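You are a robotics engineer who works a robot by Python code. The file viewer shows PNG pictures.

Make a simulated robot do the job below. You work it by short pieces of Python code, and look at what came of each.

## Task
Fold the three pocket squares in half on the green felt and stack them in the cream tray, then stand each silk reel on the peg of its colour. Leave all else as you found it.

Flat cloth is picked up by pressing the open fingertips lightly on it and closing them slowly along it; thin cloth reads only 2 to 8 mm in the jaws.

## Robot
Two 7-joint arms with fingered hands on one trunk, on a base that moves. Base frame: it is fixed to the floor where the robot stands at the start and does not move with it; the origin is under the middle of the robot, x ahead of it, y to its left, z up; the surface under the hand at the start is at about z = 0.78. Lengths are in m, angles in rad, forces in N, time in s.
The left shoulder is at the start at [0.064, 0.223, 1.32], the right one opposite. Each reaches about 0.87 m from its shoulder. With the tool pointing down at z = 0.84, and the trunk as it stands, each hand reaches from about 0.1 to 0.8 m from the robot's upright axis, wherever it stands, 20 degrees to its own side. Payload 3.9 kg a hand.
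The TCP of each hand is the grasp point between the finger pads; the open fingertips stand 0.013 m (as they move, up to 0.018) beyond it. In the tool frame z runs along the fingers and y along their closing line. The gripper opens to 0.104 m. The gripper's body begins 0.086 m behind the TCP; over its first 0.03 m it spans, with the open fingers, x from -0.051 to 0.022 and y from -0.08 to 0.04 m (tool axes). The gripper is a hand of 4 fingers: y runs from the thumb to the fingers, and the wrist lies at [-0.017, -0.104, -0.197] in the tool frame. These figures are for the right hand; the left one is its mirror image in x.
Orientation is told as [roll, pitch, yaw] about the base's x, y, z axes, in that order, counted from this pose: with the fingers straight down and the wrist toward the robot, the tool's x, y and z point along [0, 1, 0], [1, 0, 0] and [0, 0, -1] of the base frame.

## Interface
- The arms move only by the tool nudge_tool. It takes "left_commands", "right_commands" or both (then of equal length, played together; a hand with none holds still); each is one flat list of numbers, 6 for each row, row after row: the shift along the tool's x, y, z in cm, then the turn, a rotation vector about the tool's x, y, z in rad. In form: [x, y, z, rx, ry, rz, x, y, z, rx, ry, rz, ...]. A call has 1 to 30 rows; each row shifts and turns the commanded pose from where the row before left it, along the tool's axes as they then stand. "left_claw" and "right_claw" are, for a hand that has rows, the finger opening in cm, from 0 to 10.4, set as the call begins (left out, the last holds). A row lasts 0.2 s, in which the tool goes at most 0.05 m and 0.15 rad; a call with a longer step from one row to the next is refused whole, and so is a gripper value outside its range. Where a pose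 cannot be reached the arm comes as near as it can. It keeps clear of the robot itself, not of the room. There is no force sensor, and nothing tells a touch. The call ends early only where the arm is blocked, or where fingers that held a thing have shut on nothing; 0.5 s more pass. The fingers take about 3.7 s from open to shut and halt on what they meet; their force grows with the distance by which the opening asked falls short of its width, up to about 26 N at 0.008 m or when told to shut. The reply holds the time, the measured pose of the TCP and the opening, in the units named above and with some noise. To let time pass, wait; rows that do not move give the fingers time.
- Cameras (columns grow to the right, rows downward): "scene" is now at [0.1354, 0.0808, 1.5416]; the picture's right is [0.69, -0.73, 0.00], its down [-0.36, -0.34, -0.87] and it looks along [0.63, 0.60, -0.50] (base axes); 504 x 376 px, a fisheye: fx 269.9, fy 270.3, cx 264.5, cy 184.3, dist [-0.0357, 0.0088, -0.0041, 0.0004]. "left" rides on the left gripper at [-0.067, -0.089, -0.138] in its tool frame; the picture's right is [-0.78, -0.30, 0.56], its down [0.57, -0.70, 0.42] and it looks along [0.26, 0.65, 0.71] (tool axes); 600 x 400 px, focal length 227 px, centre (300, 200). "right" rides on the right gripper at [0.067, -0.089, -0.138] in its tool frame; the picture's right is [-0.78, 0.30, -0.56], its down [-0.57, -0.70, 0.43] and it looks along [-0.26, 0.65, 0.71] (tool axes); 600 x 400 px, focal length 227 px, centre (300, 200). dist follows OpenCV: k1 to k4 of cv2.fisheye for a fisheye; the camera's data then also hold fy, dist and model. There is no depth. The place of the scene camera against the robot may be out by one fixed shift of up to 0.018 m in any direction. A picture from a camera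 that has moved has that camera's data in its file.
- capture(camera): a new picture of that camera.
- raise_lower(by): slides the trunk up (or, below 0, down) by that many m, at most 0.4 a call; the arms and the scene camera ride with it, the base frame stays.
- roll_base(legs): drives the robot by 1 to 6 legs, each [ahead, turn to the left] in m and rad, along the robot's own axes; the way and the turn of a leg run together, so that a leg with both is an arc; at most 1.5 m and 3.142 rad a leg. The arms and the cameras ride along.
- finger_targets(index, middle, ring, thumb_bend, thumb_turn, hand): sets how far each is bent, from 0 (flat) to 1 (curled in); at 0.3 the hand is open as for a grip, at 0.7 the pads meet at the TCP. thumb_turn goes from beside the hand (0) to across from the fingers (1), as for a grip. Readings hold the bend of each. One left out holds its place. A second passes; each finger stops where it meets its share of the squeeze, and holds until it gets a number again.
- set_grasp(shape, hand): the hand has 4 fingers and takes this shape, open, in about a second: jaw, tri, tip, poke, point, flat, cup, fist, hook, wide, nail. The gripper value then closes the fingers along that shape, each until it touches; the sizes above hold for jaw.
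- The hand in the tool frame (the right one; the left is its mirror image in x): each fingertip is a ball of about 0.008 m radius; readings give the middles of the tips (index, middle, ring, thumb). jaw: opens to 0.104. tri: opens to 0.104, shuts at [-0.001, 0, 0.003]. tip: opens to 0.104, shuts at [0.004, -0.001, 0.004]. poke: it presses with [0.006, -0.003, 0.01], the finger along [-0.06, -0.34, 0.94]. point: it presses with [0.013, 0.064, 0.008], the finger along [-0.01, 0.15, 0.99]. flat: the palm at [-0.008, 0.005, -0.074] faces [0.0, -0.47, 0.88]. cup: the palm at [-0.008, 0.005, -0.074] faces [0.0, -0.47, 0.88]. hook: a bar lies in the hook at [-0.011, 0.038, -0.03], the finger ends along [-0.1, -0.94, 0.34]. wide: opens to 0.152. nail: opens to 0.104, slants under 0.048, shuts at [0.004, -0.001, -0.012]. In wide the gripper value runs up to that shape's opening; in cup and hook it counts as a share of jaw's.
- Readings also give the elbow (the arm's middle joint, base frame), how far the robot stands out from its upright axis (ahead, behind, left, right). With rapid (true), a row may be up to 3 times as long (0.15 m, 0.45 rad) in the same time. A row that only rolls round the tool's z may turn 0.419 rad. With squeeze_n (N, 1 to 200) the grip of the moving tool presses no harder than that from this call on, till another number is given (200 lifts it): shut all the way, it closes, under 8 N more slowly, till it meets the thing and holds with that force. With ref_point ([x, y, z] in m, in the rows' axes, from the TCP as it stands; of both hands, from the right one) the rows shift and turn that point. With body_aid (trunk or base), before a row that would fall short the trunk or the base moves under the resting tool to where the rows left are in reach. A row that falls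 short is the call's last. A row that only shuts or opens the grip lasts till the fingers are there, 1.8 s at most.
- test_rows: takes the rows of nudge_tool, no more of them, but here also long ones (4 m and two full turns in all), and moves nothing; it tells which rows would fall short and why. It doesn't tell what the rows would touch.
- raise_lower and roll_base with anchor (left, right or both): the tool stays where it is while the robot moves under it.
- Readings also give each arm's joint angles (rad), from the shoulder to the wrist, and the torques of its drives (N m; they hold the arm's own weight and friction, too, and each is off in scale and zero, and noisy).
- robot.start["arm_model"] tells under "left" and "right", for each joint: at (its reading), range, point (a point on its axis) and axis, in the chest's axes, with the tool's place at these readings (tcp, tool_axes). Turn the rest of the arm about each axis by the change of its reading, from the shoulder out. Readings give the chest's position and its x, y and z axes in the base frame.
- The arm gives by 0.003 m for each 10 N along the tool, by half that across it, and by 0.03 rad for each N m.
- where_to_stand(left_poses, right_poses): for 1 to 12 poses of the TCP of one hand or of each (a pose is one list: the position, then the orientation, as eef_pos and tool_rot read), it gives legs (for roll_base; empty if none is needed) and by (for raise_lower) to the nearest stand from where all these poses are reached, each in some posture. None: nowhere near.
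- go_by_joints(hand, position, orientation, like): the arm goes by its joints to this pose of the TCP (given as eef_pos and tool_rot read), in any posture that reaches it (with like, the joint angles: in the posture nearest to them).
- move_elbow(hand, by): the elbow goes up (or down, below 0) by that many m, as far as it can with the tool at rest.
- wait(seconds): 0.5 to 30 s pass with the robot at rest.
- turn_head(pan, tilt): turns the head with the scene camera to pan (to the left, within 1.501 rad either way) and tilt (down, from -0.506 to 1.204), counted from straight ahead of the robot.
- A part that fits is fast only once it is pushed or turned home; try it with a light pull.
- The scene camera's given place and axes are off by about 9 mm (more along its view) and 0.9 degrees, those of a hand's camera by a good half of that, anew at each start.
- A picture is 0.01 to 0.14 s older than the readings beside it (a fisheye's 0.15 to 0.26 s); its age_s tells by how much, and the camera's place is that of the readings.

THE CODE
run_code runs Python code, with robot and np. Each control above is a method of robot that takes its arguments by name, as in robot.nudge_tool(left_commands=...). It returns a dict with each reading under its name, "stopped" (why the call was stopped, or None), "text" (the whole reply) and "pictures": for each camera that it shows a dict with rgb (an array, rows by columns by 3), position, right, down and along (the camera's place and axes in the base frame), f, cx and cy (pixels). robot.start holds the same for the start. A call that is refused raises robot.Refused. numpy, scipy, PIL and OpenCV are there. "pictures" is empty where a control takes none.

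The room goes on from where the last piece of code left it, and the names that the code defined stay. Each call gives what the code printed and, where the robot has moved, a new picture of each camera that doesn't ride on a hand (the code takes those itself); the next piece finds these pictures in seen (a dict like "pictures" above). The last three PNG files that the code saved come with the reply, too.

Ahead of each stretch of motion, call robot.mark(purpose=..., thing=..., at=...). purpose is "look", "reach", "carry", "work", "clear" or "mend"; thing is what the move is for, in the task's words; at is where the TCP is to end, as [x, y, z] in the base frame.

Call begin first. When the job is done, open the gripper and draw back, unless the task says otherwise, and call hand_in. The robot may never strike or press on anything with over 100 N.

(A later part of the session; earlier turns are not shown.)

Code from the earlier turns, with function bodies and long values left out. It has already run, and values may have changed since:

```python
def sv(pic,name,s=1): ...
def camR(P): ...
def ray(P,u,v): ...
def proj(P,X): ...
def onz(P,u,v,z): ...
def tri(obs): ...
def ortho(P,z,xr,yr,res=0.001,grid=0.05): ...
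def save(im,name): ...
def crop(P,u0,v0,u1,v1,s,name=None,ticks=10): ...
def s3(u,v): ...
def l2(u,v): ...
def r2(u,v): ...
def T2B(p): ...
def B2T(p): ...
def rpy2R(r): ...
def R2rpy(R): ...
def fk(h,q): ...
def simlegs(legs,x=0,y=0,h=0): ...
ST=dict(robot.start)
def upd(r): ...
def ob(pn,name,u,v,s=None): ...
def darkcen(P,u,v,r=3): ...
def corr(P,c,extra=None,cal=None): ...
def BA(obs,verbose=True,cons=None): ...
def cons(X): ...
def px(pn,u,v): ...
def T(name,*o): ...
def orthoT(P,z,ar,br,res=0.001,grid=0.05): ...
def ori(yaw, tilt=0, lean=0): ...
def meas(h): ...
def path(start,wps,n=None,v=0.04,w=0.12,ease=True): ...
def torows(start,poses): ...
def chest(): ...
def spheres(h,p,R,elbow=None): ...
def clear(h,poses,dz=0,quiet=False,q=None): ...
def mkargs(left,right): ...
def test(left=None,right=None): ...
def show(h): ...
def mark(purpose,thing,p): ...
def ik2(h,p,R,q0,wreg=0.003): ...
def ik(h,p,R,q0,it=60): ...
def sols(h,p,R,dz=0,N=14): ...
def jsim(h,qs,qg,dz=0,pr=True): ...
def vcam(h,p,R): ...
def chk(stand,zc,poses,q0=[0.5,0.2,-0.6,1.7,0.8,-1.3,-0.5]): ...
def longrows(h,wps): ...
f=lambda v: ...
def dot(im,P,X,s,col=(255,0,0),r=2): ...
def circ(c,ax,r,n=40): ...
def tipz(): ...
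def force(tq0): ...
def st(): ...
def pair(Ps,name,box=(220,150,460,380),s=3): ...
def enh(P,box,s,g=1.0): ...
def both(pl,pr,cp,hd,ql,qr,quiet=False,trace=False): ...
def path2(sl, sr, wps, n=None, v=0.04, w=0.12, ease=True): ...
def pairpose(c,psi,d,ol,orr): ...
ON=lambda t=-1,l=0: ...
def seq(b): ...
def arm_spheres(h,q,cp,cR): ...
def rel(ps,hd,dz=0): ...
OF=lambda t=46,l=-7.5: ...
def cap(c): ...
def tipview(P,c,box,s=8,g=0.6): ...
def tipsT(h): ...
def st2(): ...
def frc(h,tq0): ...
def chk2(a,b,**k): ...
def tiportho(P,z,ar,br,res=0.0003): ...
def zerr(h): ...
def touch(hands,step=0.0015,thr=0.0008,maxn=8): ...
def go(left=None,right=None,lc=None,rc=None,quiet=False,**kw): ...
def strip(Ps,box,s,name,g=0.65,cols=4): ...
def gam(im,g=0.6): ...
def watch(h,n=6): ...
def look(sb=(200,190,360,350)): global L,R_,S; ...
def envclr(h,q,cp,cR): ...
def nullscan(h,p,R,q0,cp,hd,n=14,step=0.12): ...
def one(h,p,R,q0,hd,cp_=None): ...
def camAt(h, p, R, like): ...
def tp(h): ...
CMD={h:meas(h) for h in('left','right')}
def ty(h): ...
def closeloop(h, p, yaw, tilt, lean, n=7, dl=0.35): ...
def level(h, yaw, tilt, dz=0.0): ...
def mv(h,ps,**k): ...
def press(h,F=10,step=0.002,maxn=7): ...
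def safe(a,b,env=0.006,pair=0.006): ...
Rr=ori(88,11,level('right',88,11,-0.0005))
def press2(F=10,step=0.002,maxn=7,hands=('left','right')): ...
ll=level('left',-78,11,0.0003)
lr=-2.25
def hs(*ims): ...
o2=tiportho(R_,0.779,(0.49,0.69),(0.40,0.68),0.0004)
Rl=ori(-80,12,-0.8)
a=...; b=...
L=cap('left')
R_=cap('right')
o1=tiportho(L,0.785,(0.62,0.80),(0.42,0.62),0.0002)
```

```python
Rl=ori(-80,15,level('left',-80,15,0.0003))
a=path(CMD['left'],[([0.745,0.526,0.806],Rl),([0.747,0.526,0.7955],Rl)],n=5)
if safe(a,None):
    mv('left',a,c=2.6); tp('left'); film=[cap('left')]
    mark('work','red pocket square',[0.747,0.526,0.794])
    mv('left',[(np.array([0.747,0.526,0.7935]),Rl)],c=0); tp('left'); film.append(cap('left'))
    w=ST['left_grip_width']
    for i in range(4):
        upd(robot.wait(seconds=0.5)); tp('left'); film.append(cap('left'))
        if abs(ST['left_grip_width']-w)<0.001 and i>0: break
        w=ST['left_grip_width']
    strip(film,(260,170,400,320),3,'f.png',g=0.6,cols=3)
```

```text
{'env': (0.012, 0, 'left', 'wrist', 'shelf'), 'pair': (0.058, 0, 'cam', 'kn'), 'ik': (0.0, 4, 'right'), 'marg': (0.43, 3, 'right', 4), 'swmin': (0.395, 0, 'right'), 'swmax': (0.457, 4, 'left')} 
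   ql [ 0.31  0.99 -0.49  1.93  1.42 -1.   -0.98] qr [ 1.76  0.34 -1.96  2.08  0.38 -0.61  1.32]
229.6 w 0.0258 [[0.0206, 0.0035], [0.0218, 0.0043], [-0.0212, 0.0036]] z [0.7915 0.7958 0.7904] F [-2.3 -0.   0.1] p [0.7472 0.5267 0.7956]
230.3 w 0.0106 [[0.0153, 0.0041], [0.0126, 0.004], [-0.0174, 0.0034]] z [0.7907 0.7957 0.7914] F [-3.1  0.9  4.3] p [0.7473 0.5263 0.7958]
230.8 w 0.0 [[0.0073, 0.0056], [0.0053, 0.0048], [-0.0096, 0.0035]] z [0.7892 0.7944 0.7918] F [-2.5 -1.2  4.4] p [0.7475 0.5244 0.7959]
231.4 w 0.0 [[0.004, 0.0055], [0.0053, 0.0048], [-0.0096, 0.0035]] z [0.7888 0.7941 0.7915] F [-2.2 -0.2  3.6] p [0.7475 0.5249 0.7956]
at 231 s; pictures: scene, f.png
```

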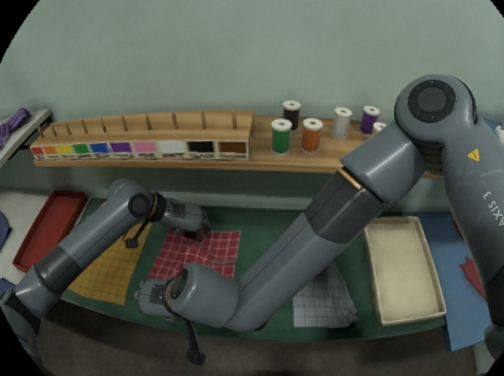

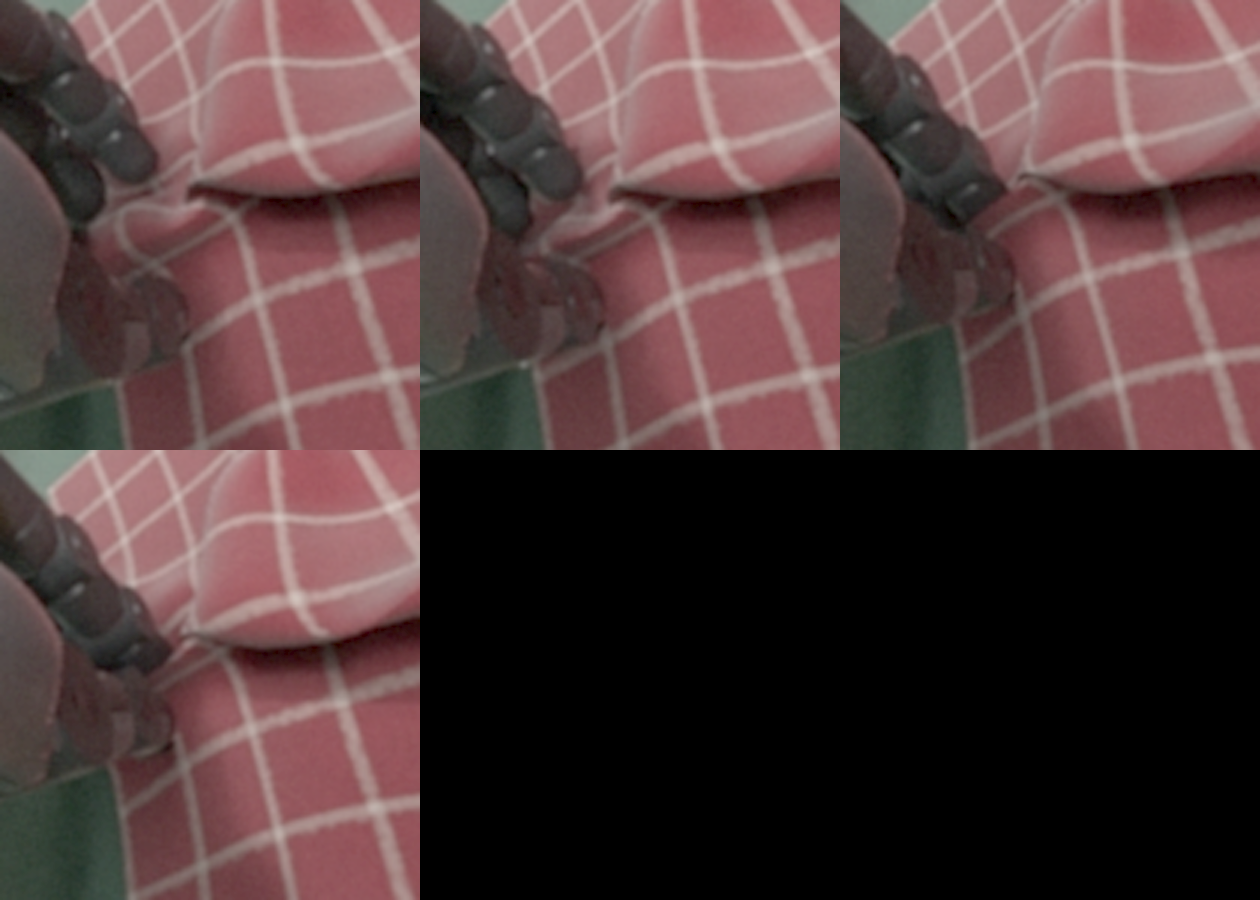

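```python
a=path(CMD['left'],[([0.747,0.525,0.812],ori(-81,23,0)),([0.745,0.523,0.84],ori(-83,33,0))],v=0.012)
mark('work','red pocket square',[0.742,0.523,0.895])
if safe(a,None):
    mv('left',a); tp('left')
L=cap('left'); R_=cap('right')
save(gam(crop(L,260,0,600,400,3,None),0.6),'l.png'); save(gam(crop(R_,240,140,500,400,4,None),0.6),'r.png')
```

```text
{'env': (0.024, 1, 'left', 'wrist', 'shelf'), 'pair': (0.043, 5, 'cam', 'kn'), 'ik': (0.0, 5, 'right'), 'marg': (0.35, 5, 'left', 4), 'swmin': (0.395, 2, 'right'), 'swmax': (0.452, 0, 'left')} 
   ql [ 0.14  1.07 -0.4   2.16  1.23 -0.79 -1.03] qr [ 1.74  0.34 -1.95  2.08  0.39 -0.62  1.3 ]
233.1 w 0.0 [[0.0037, 0.0041], [0.0056, 0.0055], [-0.0113, 0.0038]] z [0.8333 0.8422 0.8367] F [ 4.3 -2.4 -1.5] p [0.7459 0.5236 0.8404]
at 233 s; pictures: scene, l.png, r.png
```

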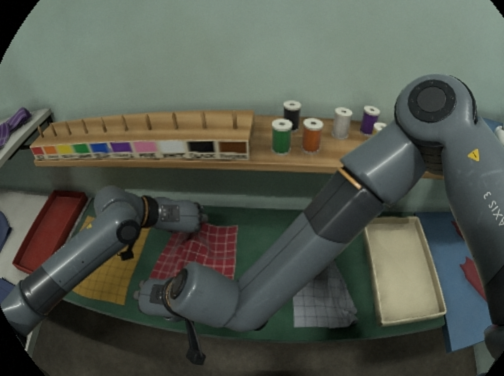

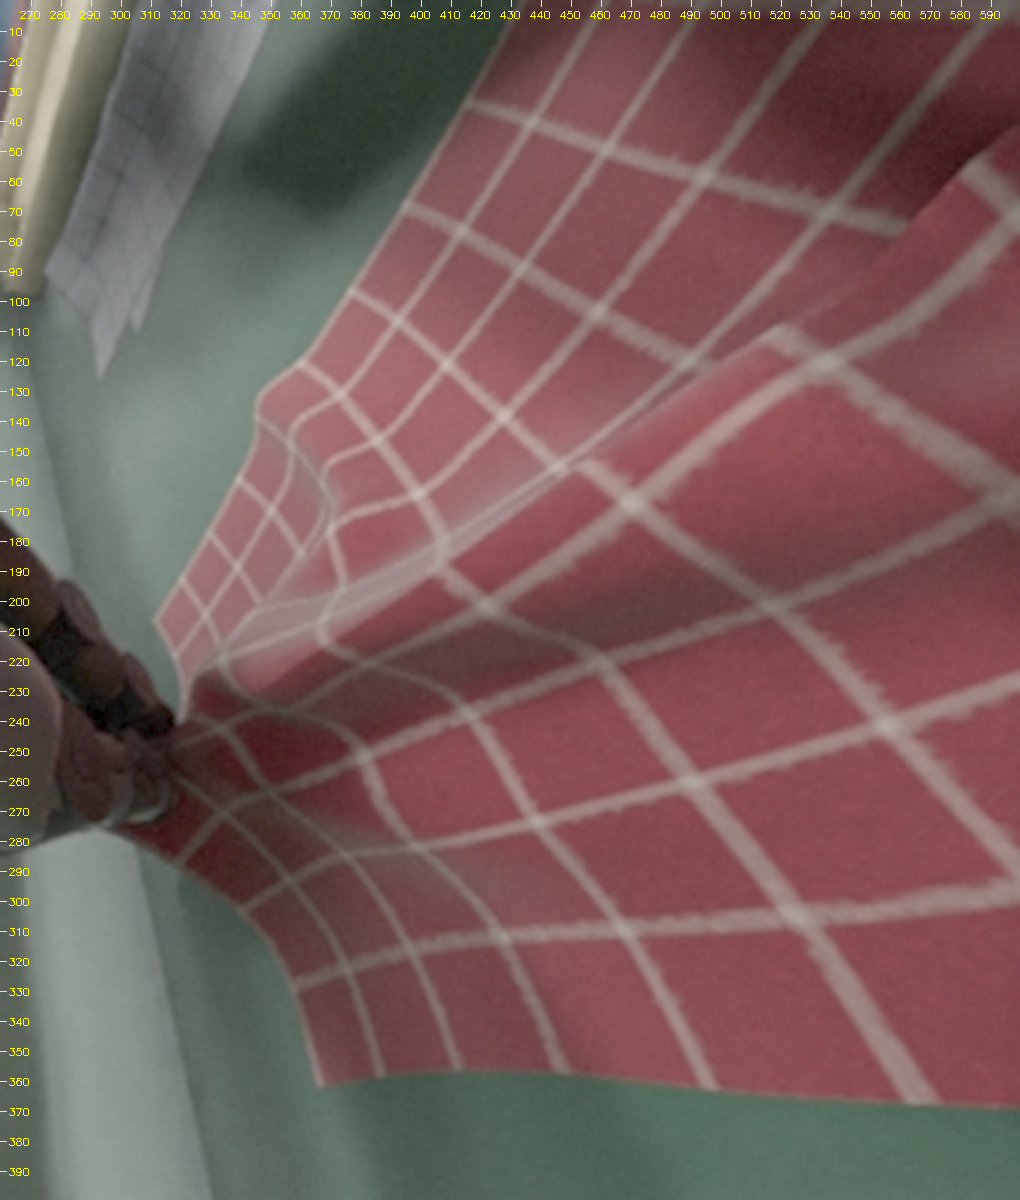

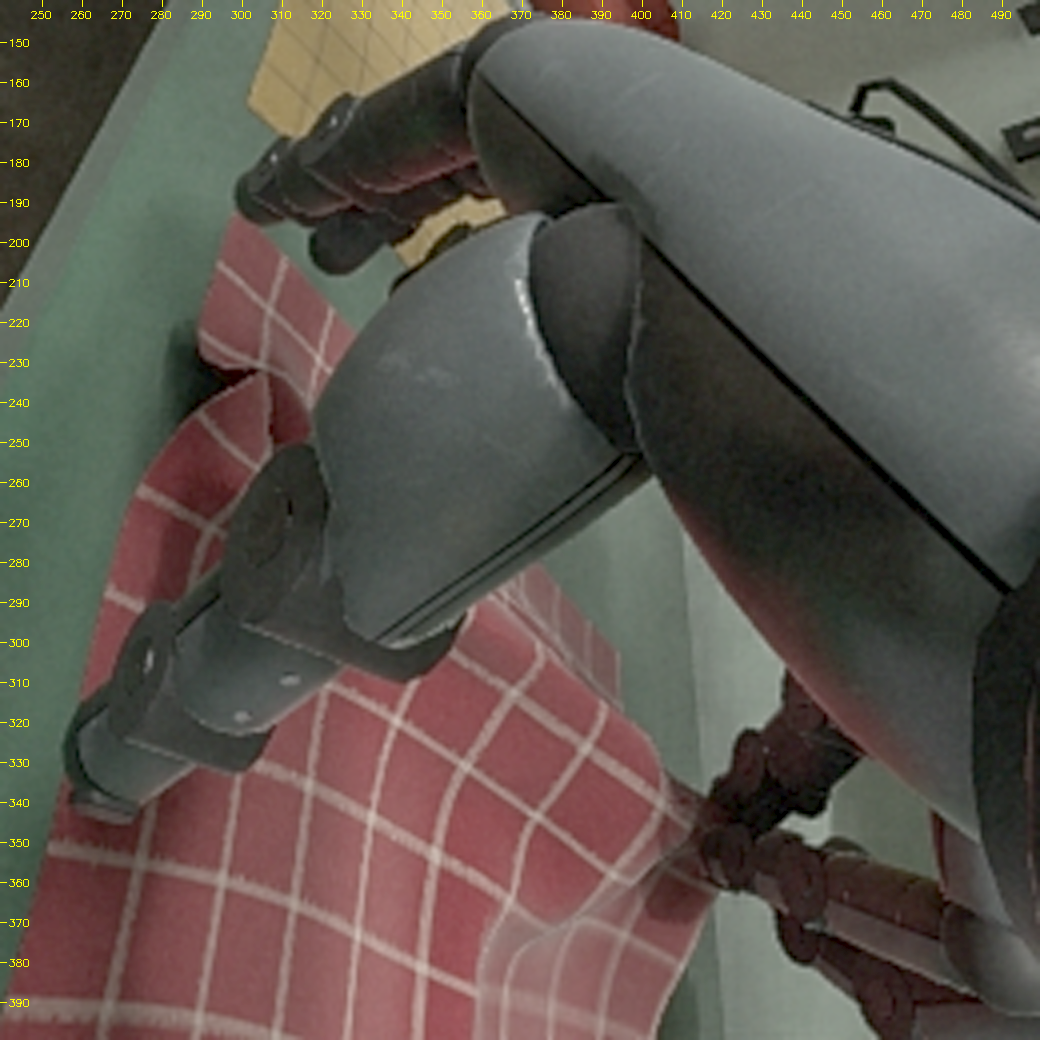

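```python
a,b=path2(CMD['left'],CMD['right'],[(([0.738,0.523,0.875],ori(-84,38,0)),([0.50,0.52,0.838],Rr)),(([0.73,0.523,0.91],ori(-84,42,0)),([0.485,0.51,0.84],Rr))],v=0.015)
if safe(a,b):
    go(a,b,rc=5.0)
L=cap('left'); R_=cap('right'); S=cap('scene')
save(gam(crop(L,260,0,600,400,3,None),0.6),'l.png'); save(gam(crop(R_,260,140,520,400,4,None),0.6),'r.png')
```

```text
{'env': (0.029, 6, 'left', 'palm3', 'shelf'), 'pair': (0.045, 0, 'cam', 'kn'), 'ik': (0.0, 6, 'right'), 'marg': (0.16, 6, 'left', 4), 'swmin': (0.352, 6, 'left'), 'swmax': (0.397, 0, 'left')} 
   ql [ 0.01  1.13 -0.21  2.35  1.19 -0.75 -1.01] qr [ 1.72  0.37 -1.95  2.21  0.33 -0.73  1.34]
left t 234.9 pos [0.7301 0.5236 0.9106] err [0.0001 0.0006 0.0006] rot [-0.001 -0.001 -0.001] w 0.0 tq [8.27, 5.78, 6.5, 3.96, -0.97, 1.0, 0.08]
right t 234.9 pos [0.4854 0.5095 0.8378] err [ 0.0004 -0.0005 -0.0022] rot [-0.001 -0.004 -0.001] w 0.0492 tq [12.93, 4.34, 7.27, -0.56, -0.64, 0.04, -0.06]
at 235 s; pictures: scene, l.png, r.png
```

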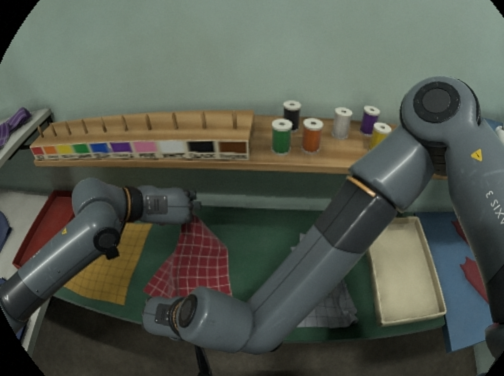

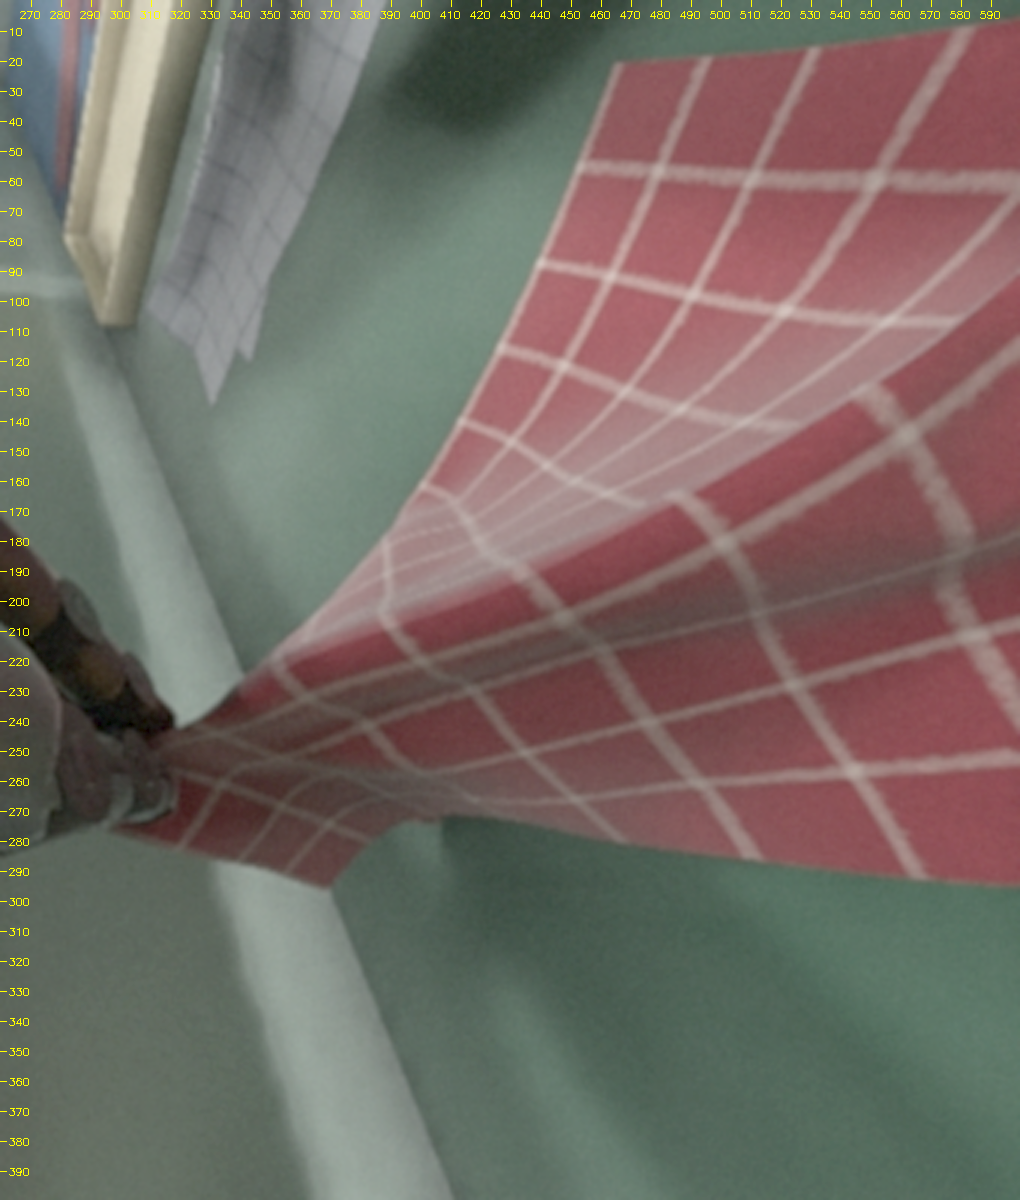

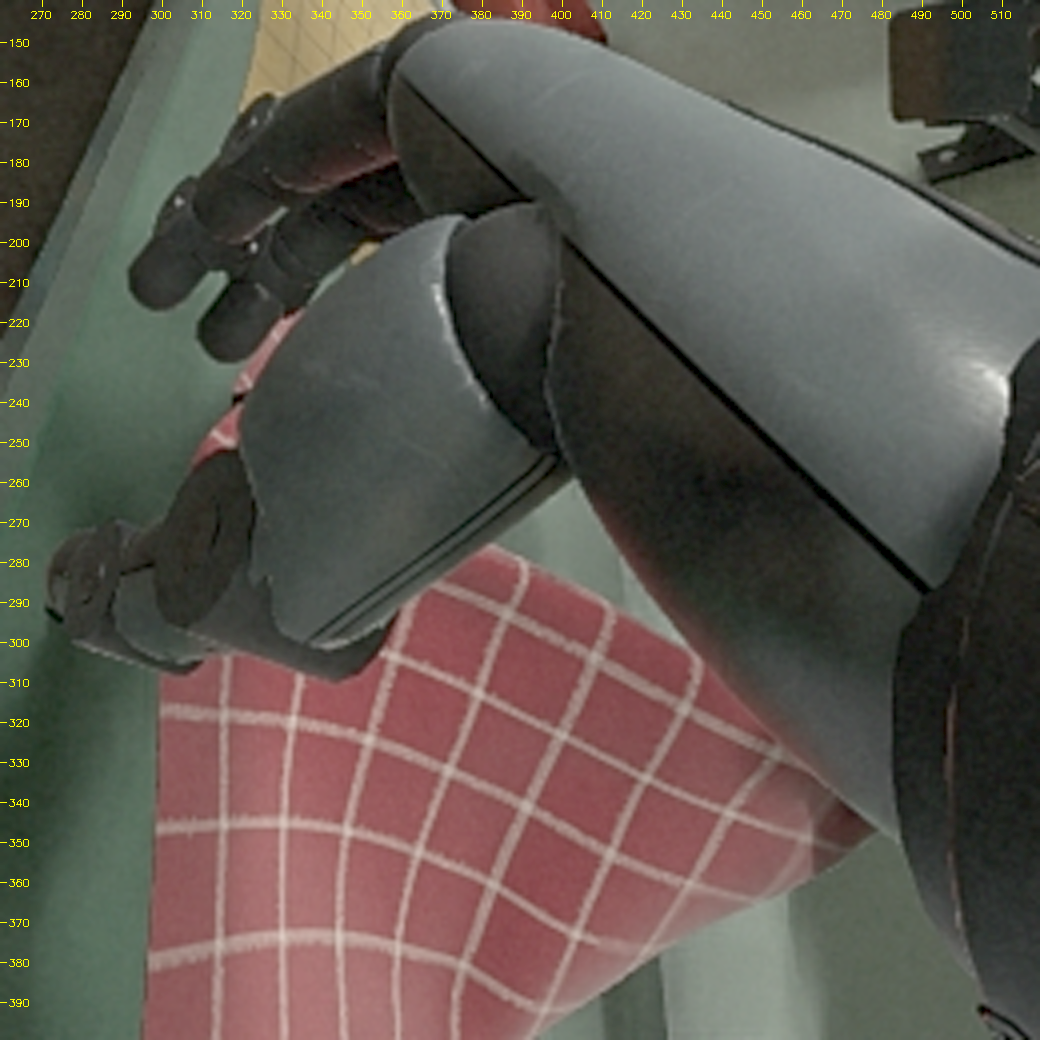

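```python
crop(S,135,200,255,320,8,'s.png')
Rr=ori(86,5,-1)
b=path(CMD['right'],[([0.552,0.548,0.845],Rr)],v=0.03)
mark('reach','red pocket square',[0.555,0.55,0.80])
if safe(None,b): mv('right',b)
R_=cap('right'); save(gam(crop(R_,230,170,450,400,5,None),0.6),'r.png')
o2=tiportho(R_,0.79,(0.50,0.70),(0.42,0.66),0.0003); save(gam(o2,0.6),'o.png')
```

```text
{'env': (0.029, 4, 'left', 'palm3', 'shelf'), 'pair': (0.014, 4, 'cam', 'kn'), 'ik': (0.0, 4, 'right'), 'marg': (0.16, 0, 'left', 4), 'swmin': (0.352, 0, 'left'), 'swmax': (0.432, 4, 'right')} 
   ql [ 0.01  1.14 -0.22  2.35  1.19 -0.74 -1.  ] qr [ 1.84  0.32 -1.96  1.96  0.6  -0.43  1.27]
at 237 s; pictures: scene, s.png, r.png, o.png
```

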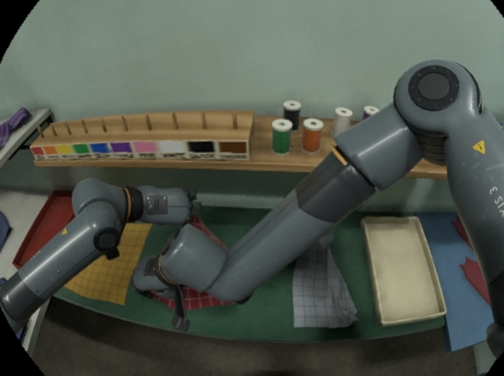

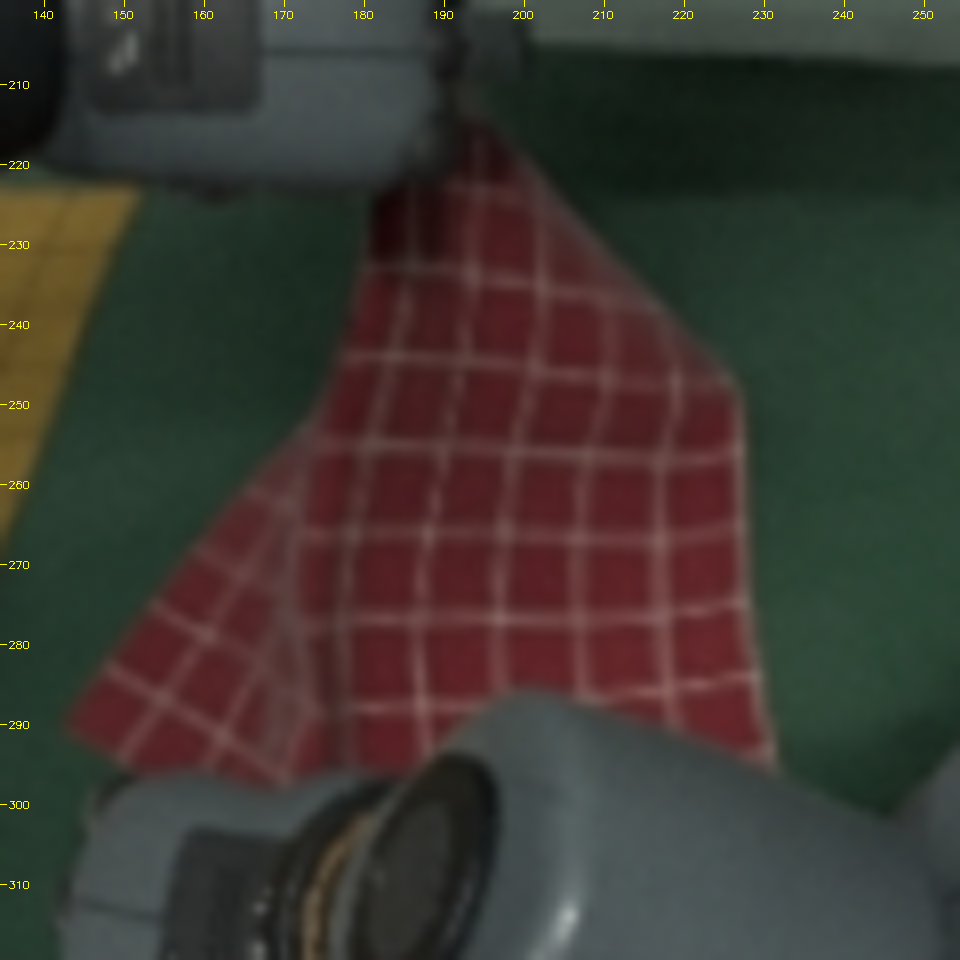

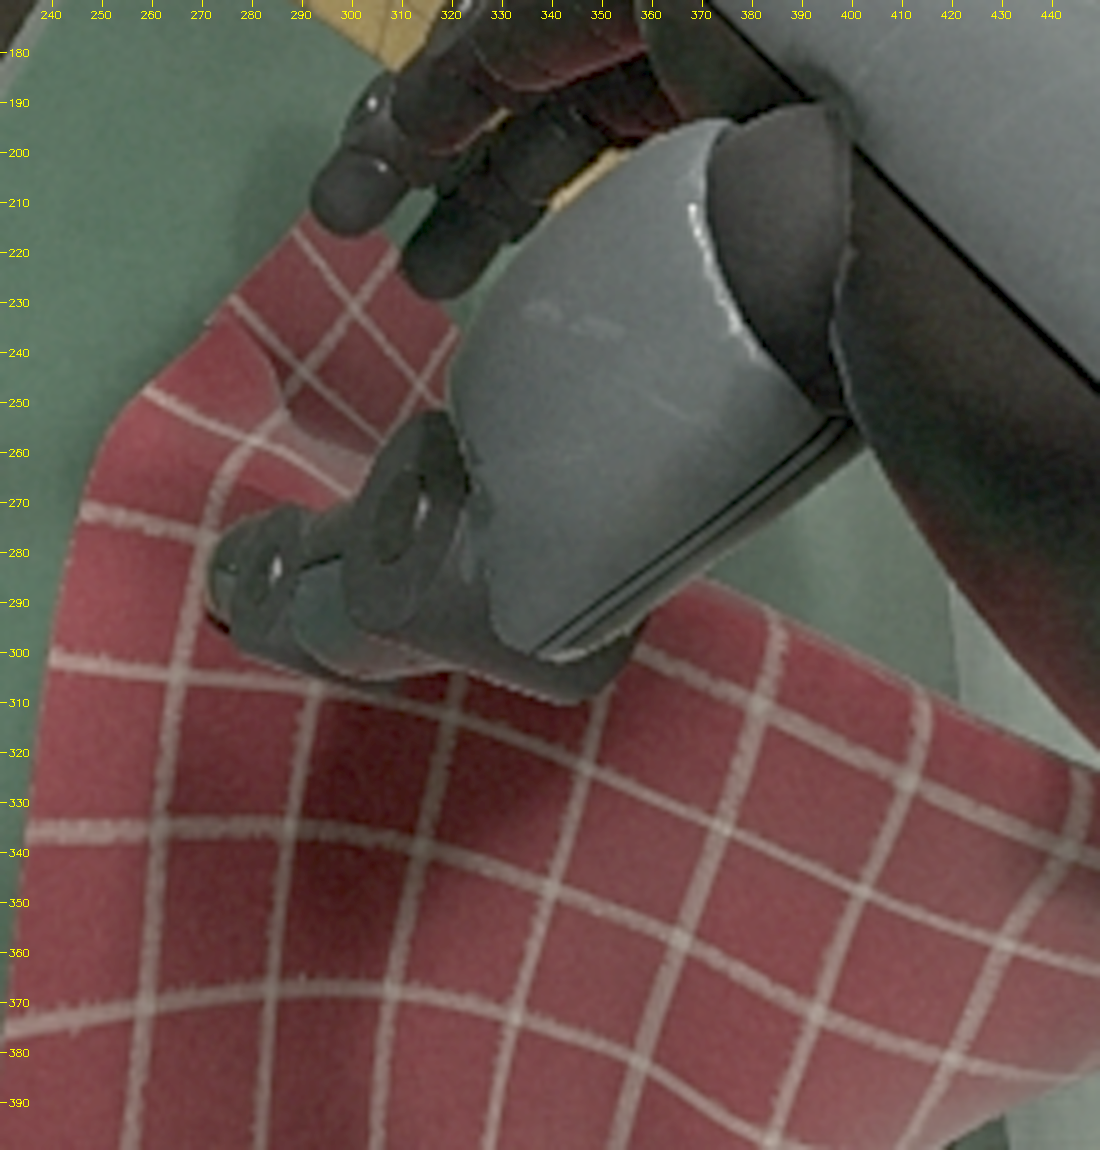

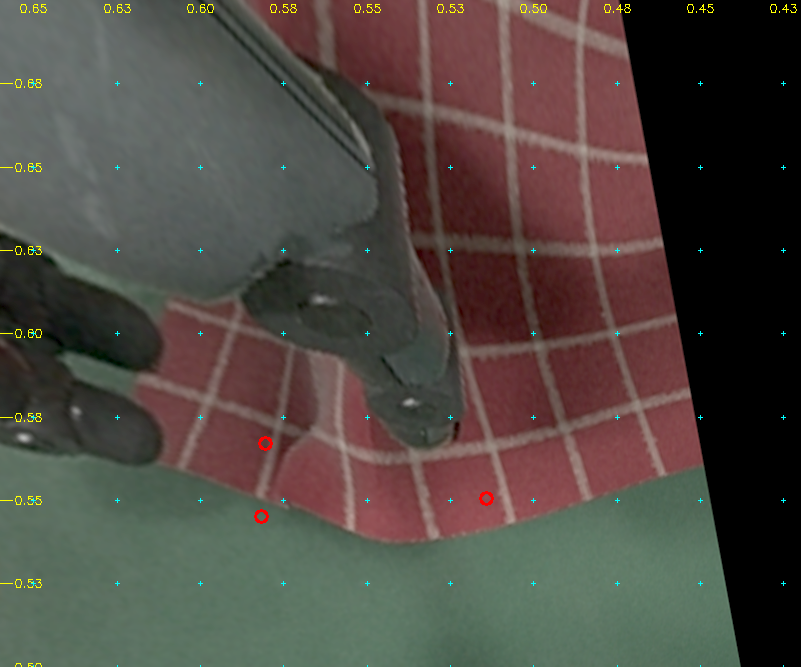

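```python
Sc=corr(S,'S')
def T3(obs):
    t=tri(obs); return B2T(t[0] if isinstance(t,tuple) else t).round(3)
print('L4C7',T3([(L,562,145),(Sc,171,266)]),'L4C6',T3([(L,501,181),(Sc,173.5,255)]))
print('L5C9',T3([(R_,271,278),(Sc,178,288)]),'L4C9',T3([(R_,279,257),(Sc,173.5,288.5)]),'L6C9',T3([(R_,265,305),(Sc,187.5,288)]),'L6C8',T3([(R_,293,307),(Sc,187,277)]),'L8C9',T3([(R_,259,371),(Sc,207.5,287)]))
print('L2C9',T3([(R_,290,244),(Sc,162,291.5)]),'L1C9',T3([(R_,301,231),(Sc,155,287)]))
for z in(0.795,0.805,0.815): print(z,'L4C8',B2T(onz(Sc,172,277.5,z)).round(3),'L5C8',B2T(onz(Sc,178,277.5,z)).round(3))
```

```text
L4C7 [0.62  0.55  0.836] L4C6 [0.644 0.547 0.84 ]
L5C9 [0.732 0.663 0.466] L4C9 [0.62  0.591 0.706] L6C9 [0.689 0.581 0.571] L6C8 [0.703 0.574 0.635] L8C9 [0.63  0.478 0.723]
L2C9 [0.589 0.587 0.766] L1C9 [0.591 0.602 0.78 ]
0.795 L4C8 [0.621 0.555 0.795] L5C8 [0.624 0.541 0.795]
0.805 L4C8 [0.617 0.551 0.805] L5C8 [0.619 0.537 0.805]
0.815 L4C8 [0.612 0.547 0.815] L5C8 [0.614 0.533 0.815]
at 237 s; pictures: none, as the robot has not moved
```

```python
print('L4C7',T3([(L,562,145),(Sc,172,277.5)]),'L4C6',T3([(L,501,181),(Sc,171,266)]),'L4C5',T3([(L,450,205),(Sc,173.5,255)]))
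print('L6C8',T3([(L,555,107),(Sc,187.5,288)]),T3([(L,555,107),(R_,293,307)]),'L7C8',T3([(L,521,103),(Sc,197,288)]),T3([(L,521,103),(R_,287,334)]),'L7C9',T3([(L,552,60),(R_,261,334)]),'L8C9',T3([(L,510,59),(R_,259,371)]))
for z in(0.785,0.795,0.805,0.815): print(z,'L4C8',B2T(onz(Sc,173.5,288.5,z)).round(3),'L5C8',B2T(onz(Sc,178,288,z)).round(3),'R L4C9',B2T(onz(R_,279,257,z)).round(3),'R L5C9',B2T(onz(R_,271,278,z)).round(3))
```

```text
L4C7 [0.613 0.547 0.816] L4C6 [0.633 0.549 0.833] L4C5 [0.656 0.546 0.844]
L6C8 [0.607 0.516 0.784] [0.603 0.52  0.787] L7C8 [0.613 0.495 0.778] [0.611 0.499 0.778] L7C9 [0.587 0.491 0.773] L8C9 [0.595 0.467 0.773]
0.785 L4C8 [0.598 0.549 0.785] L5C8 [0.601 0.538 0.785] R L4C9 [0.567 0.56  0.785] R L5C9 [0.566 0.537 0.785]
0.795 L4C8 [0.594 0.545 0.795] L5C8 [0.597 0.535 0.795] R L4C9 [0.562 0.555 0.795] R L5C9 [0.561 0.533 0.795]
0.805 L4C8 [0.59  0.541 0.805] L5C8 [0.593 0.531 0.805] R L4C9 [0.557 0.549 0.805] R L5C9 [0.556 0.529 0.805]
0.815 L4C8 [0.586 0.537 0.815] L5C8 [0.589 0.527 0.815] R L4C9 [0.552 0.544 0.815] R L5C9 [0.551 0.525 0.815]
at 237 s; pictures: none, as the robot has not moved
```

```python
Rr=ori(86,20,level('right',86,20,0))
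b=path(CMD['right'],[([0.575,0.546,0.825],Rr),([0.592,0.546,0.805],Rr)],v=0.015)
if safe(None,b):
    mv('right',b,c=3.8); tp('right'); film=[cap('right')]
    save(gam(crop(film[0],230,170,400,340,6,None),0.6),'r.png'); L=cap('left'); save(gam(crop(L,400,0,600,250,4,None),0.6),'l.png')
```

```text
{'env': (0.029, 5, 'left', 'palm3', 'shelf'), 'pair': (0.016, 0, 'cam', 'kn'), 'ik': (0.0, 5, 'right'), 'marg': (0.16, 0, 'left', 4), 'swmin': (0.352, 0, 'left'), 'swmax': (0.439, 5, 'right')} 
   ql [ 0.01  1.14 -0.22  2.35  1.19 -0.75 -1.  ] qr [ 1.63  0.29 -1.97  1.88  0.28 -0.65  1.22]
238.1 w 0.0388 [[0.0272, 0.0039], [0.0274, 0.0039], [-0.0274, 0.003]] z [0.7975 0.8044 0.7981] F [ 1.   2.3 -1. ] p [0.5922 0.5453 0.8025]
at 238 s; pictures: scene, r.png, l.png
```

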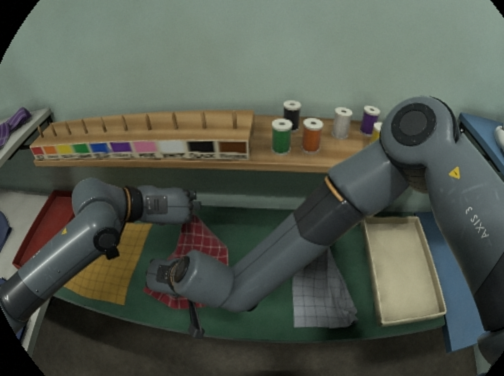

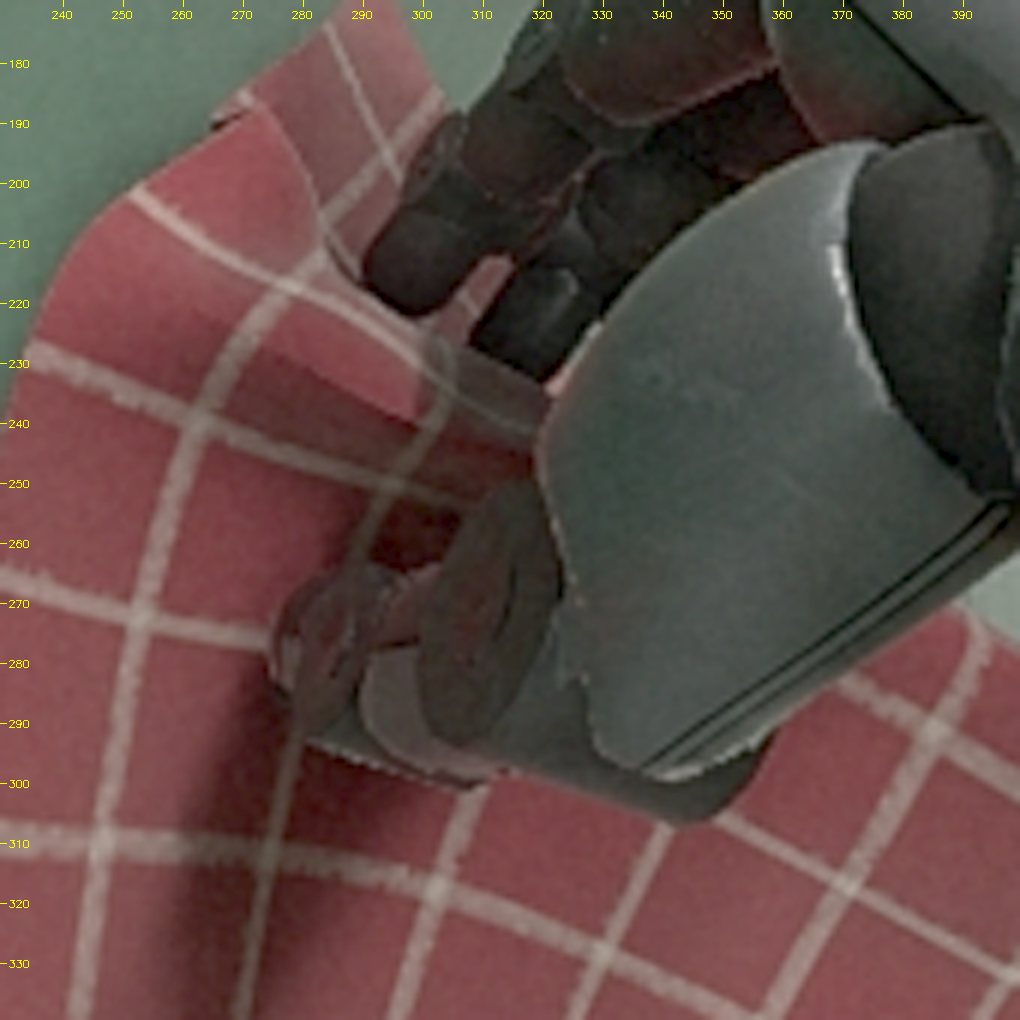

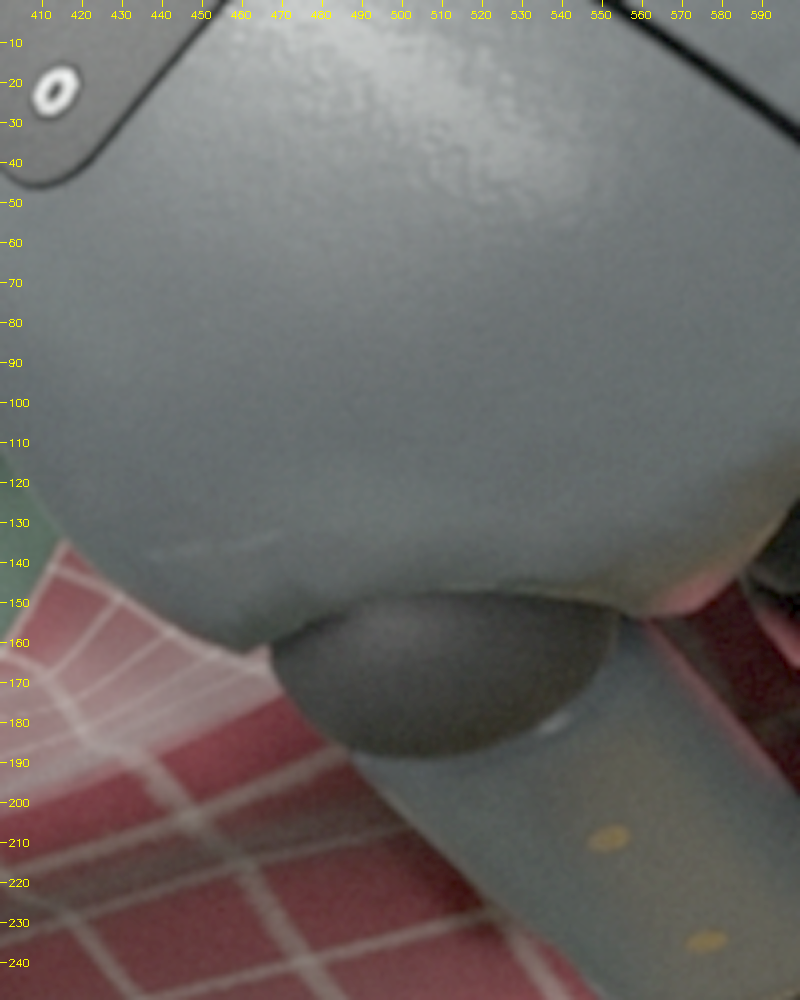

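```python
mark('work','red pocket square',[0.594,0.552,0.799])
l0=level('right',86,20,-0.008); print(l0)
Rr=ori(86,20,l0)
b=path(CMD['right'],[([0.594,0.541,0.7995],Rr)],n=2)
if safe(None,b):
    mv('right',b); tp('right'); film=[cap('right')]
    mv('right',path(CMD['right'],[([0.594,0.553,0.798],Rr)],n=3),c=0); tp('right'); film.append(cap('right'))
    w=ST['right_grip_width']
    for i in range(4):
        upd(robot.wait(seconds=0.5)); tp('right'); film.append(cap('right'))
        if abs(ST['right_grip_width']-w)<0.001: break
        w=ST['right_grip_width']
    strip(film,(230,170,370,320),3,'f.png',g=0.6,cols=3)
```

```text
-8.0
{'env': (0.029, 1, 'left', 'palm3', 'shelf'), 'pair': (0.047, 0, 'cam', 'palm2'), 'ik': (0.0, 1, 'right'), 'marg': (0.16, 0, 'left', 4), 'swmin': (0.352, 0, 'left'), 'swmax': (0.435, 0, 'right')} 
   ql [ 0.01  1.15 -0.22  2.35  1.19 -0.74 -1.  ] qr [ 1.57  0.35 -2.    1.86  0.03 -0.57  1.36]
239.0 w 0.0388 [[0.0272, 0.0039], [0.0274, 0.0039], [-0.0259, 0.0022]] z [0.7971 0.8039 0.7935] F [0.8 0.7 3.1] p [0.5932 0.5408 0.7995]
240.1 w 0.0198 [[0.0157, 0.004], [0.0143, 0.0042], [-0.0239, 0.0033]] z [0.7947 0.8007 0.7926] F [ 0.8 -5.9  7.4] p [0.5941 0.5519 0.7988]
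240.7 w 0.0038 [[0.0084, 0.0041], [0.0059, 0.0043], [-0.0151, 0.003]] z [0.793  0.7987 0.7932] F [ 1.8 -3.2  4.1] p [0.5942 0.5525 0.7979]
241.3 w 0.0 [[0.004, 0.0055], [0.0032, 0.0064], [-0.0119, 0.0048]] z [0.7921 0.7971 0.7934] F [ 1.  -3.3  6.5] p [0.5932 0.5532 0.7988]
241.8 w 0.0 [[0.0012, 0.004], [0.0027, 0.0049], [-0.0097, 0.0031]] z [0.7913 0.7968 0.794 ] F [ 1.9 -0.3  1.7] p [0.5932 0.5534 0.7972]
at 242 s; pictures: scene, f.png
```

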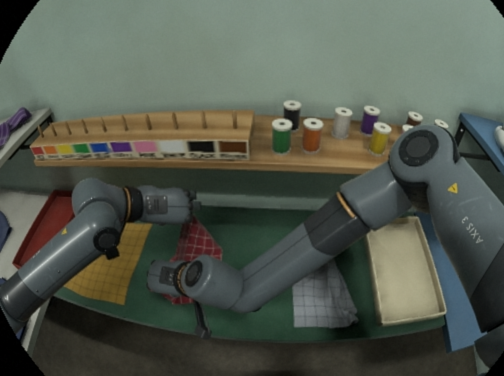

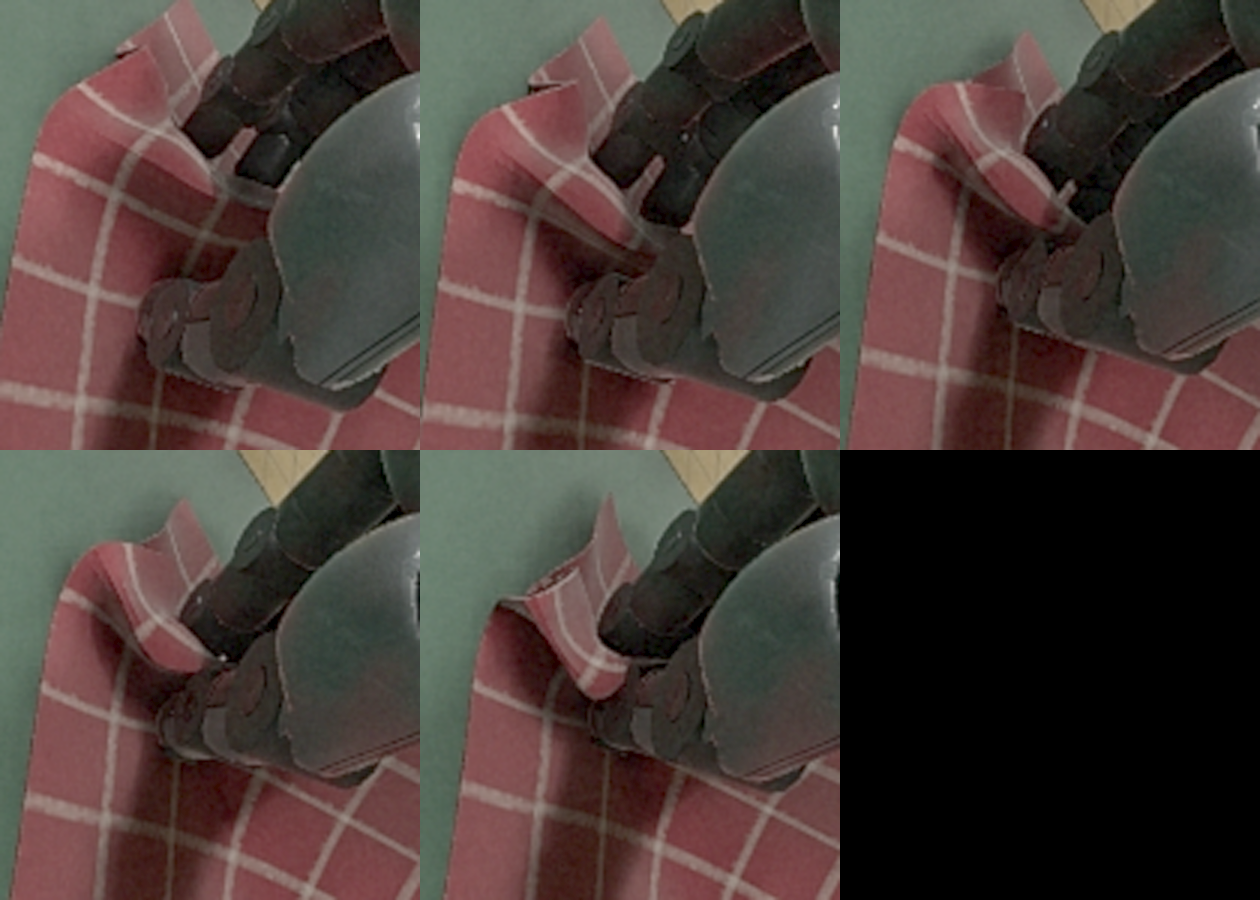

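```python
mark('work','red pocket square',[0.556,0.525,0.912])
for tl in (0,8,14,20):
    Rr=ori(88,tl,0)
    a,b=path2(CMD['left'],CMD['right'],[(([0.732,0.523,0.91],ori(-84,41,0)),([0.568,0.54,0.85],ori(87,(20+tl)/2,-4))),(([0.735,0.523,0.912],ori(-84,40,0)),([0.559,0.525,0.912],Rr))],v=0.02)
    print(tl,safe(a,b))
```

```text
{'env': (0.021, 8, 'left', 'palm3', 'shelf'), 'pair': (0.013, 5, 'cam', 'kn'), 'ik': (0.0, 8, 'right'), 'marg': (0.16, 0, 'left', 4), 'swmin': (0.352, 0, 'left'), 'swmax': (0.439, 0, 'right')} 
   ql [ 0.06  1.14 -0.23  2.33  1.23 -0.79 -0.99] qr [ 2.13  0.44 -2.01  2.07  0.97 -0.18  1.13]
0 True
{'env': (0.021, 8, 'left', 'palm3', 'shelf'), 'pair': (0.012, 5, 'cam', 'kn'), 'ik': (0.0, 8, 'right'), 'marg': (0.16, 0, 'left', 4), 'swmin': (0.352, 0, 'left'), 'swmax': (0.438, 0, 'right')} 
   ql [ 0.06  1.14 -0.23  2.33  1.23 -0.79 -0.99] qr [ 2.03  0.47 -1.92  2.12  0.8  -0.41  1.14]
8 True
{'env': (0.021, 8, 'left', 'palm3', 'shelf'), 'pair': (0.012, 5, 'cam', 'kn'), 'ik': (0.0, 8, 'right'), 'marg': (0.16, 0, 'left', 4), 'swmin': (0.352, 0, 'left'), 'swmax': (0.438, 0, 'right')} 
   ql [ 0.06  1.14 -0.23  2.33  1.23 -0.79 -0.99] qr [ 1.98  0.47 -1.89  2.15  0.7  -0.56  1.15]
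14 True
{'env': (0.021, 8, 'left', 'palm3', 'shelf'), 'pair': (0.013, 5, 'cam', 'kn'), 'ik': (0.0, 8, 'right'), 'marg': (0.16, 0, 'left', 4), 'swmin': (0.352, 0, 'left'), 'swmax': (0.437, 0, 'right')} 
   ql [ 0.06  1.14 -0.23  2.33  1.23 -0.79 -0.99] qr [ 1.94  0.45 -1.87  2.18  0.6  -0.69  1.15]
20 True
at 242 s; pictures: none, as the robot has not moved
```

```python
Rr=ori(88,10,0)
a,b=path2(CMD['left'],CMD['right'],[(([0.732,0.523,0.91],ori(-84,41,0)),([0.568,0.54,0.85],ori(87,15,-4))),(([0.735,0.523,0.912],ori(-84,40,0)),([0.559,0.525,0.912],Rr))],v=0.02)
t=robot.test_rows(**mkargs(a,b))['text']; print(t.split('\n')[0])
if safe(a,b) and t.startswith('every'): go(a,b)
def look(sb=(120,190,280,340)):
    global S,L,R_
    S=cap('scene'); L=cap('left'); R_=cap('right')
    save(gam(crop(R_,205,165,500,400,4,None),0.6),'r.png'); save(gam(crop(L,280,0,600,400,3,None),0.55),'l.png'); crop(S,*sb,5,'s.png')
look()
```

```text
every row is in reach
{'env': (0.021, 8, 'left', 'palm3', 'shelf'), 'pair': (0.012, 5, 'cam', 'kn'), 'ik': (0.0, 8, 'right'), 'marg': (0.16, 0, 'left', 4), 'swmin': (0.352, 0, 'left'), 'swmax': (0.438, 0, 'right')} 
   ql [ 0.06  1.14 -0.23  2.33  1.23 -0.79 -0.99] qr [ 2.01  0.47 -1.91  2.13  0.77 -0.46  1.14]
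left t 244.4 pos [0.7354 0.5236 0.913 ] err [0.0004 0.0006 0.001 ] rot [ 0.001 -0.004  0.001] w 0.0 tq [8.58, 7.0, 6.93, 2.78, -1.13, 1.0, 0.07]
right t 244.4 pos [0.5596 0.5247 0.9095] err [ 0.0006 -0.0003 -0.0025] rot [0.001 0.001 0.   ] w 0.0 tq [13.55, 6.84, 6.67, -2.98, -0.29, 0.41, -0.08]
at 245 s; pictures: scene, r.png, l.png, s.png
```

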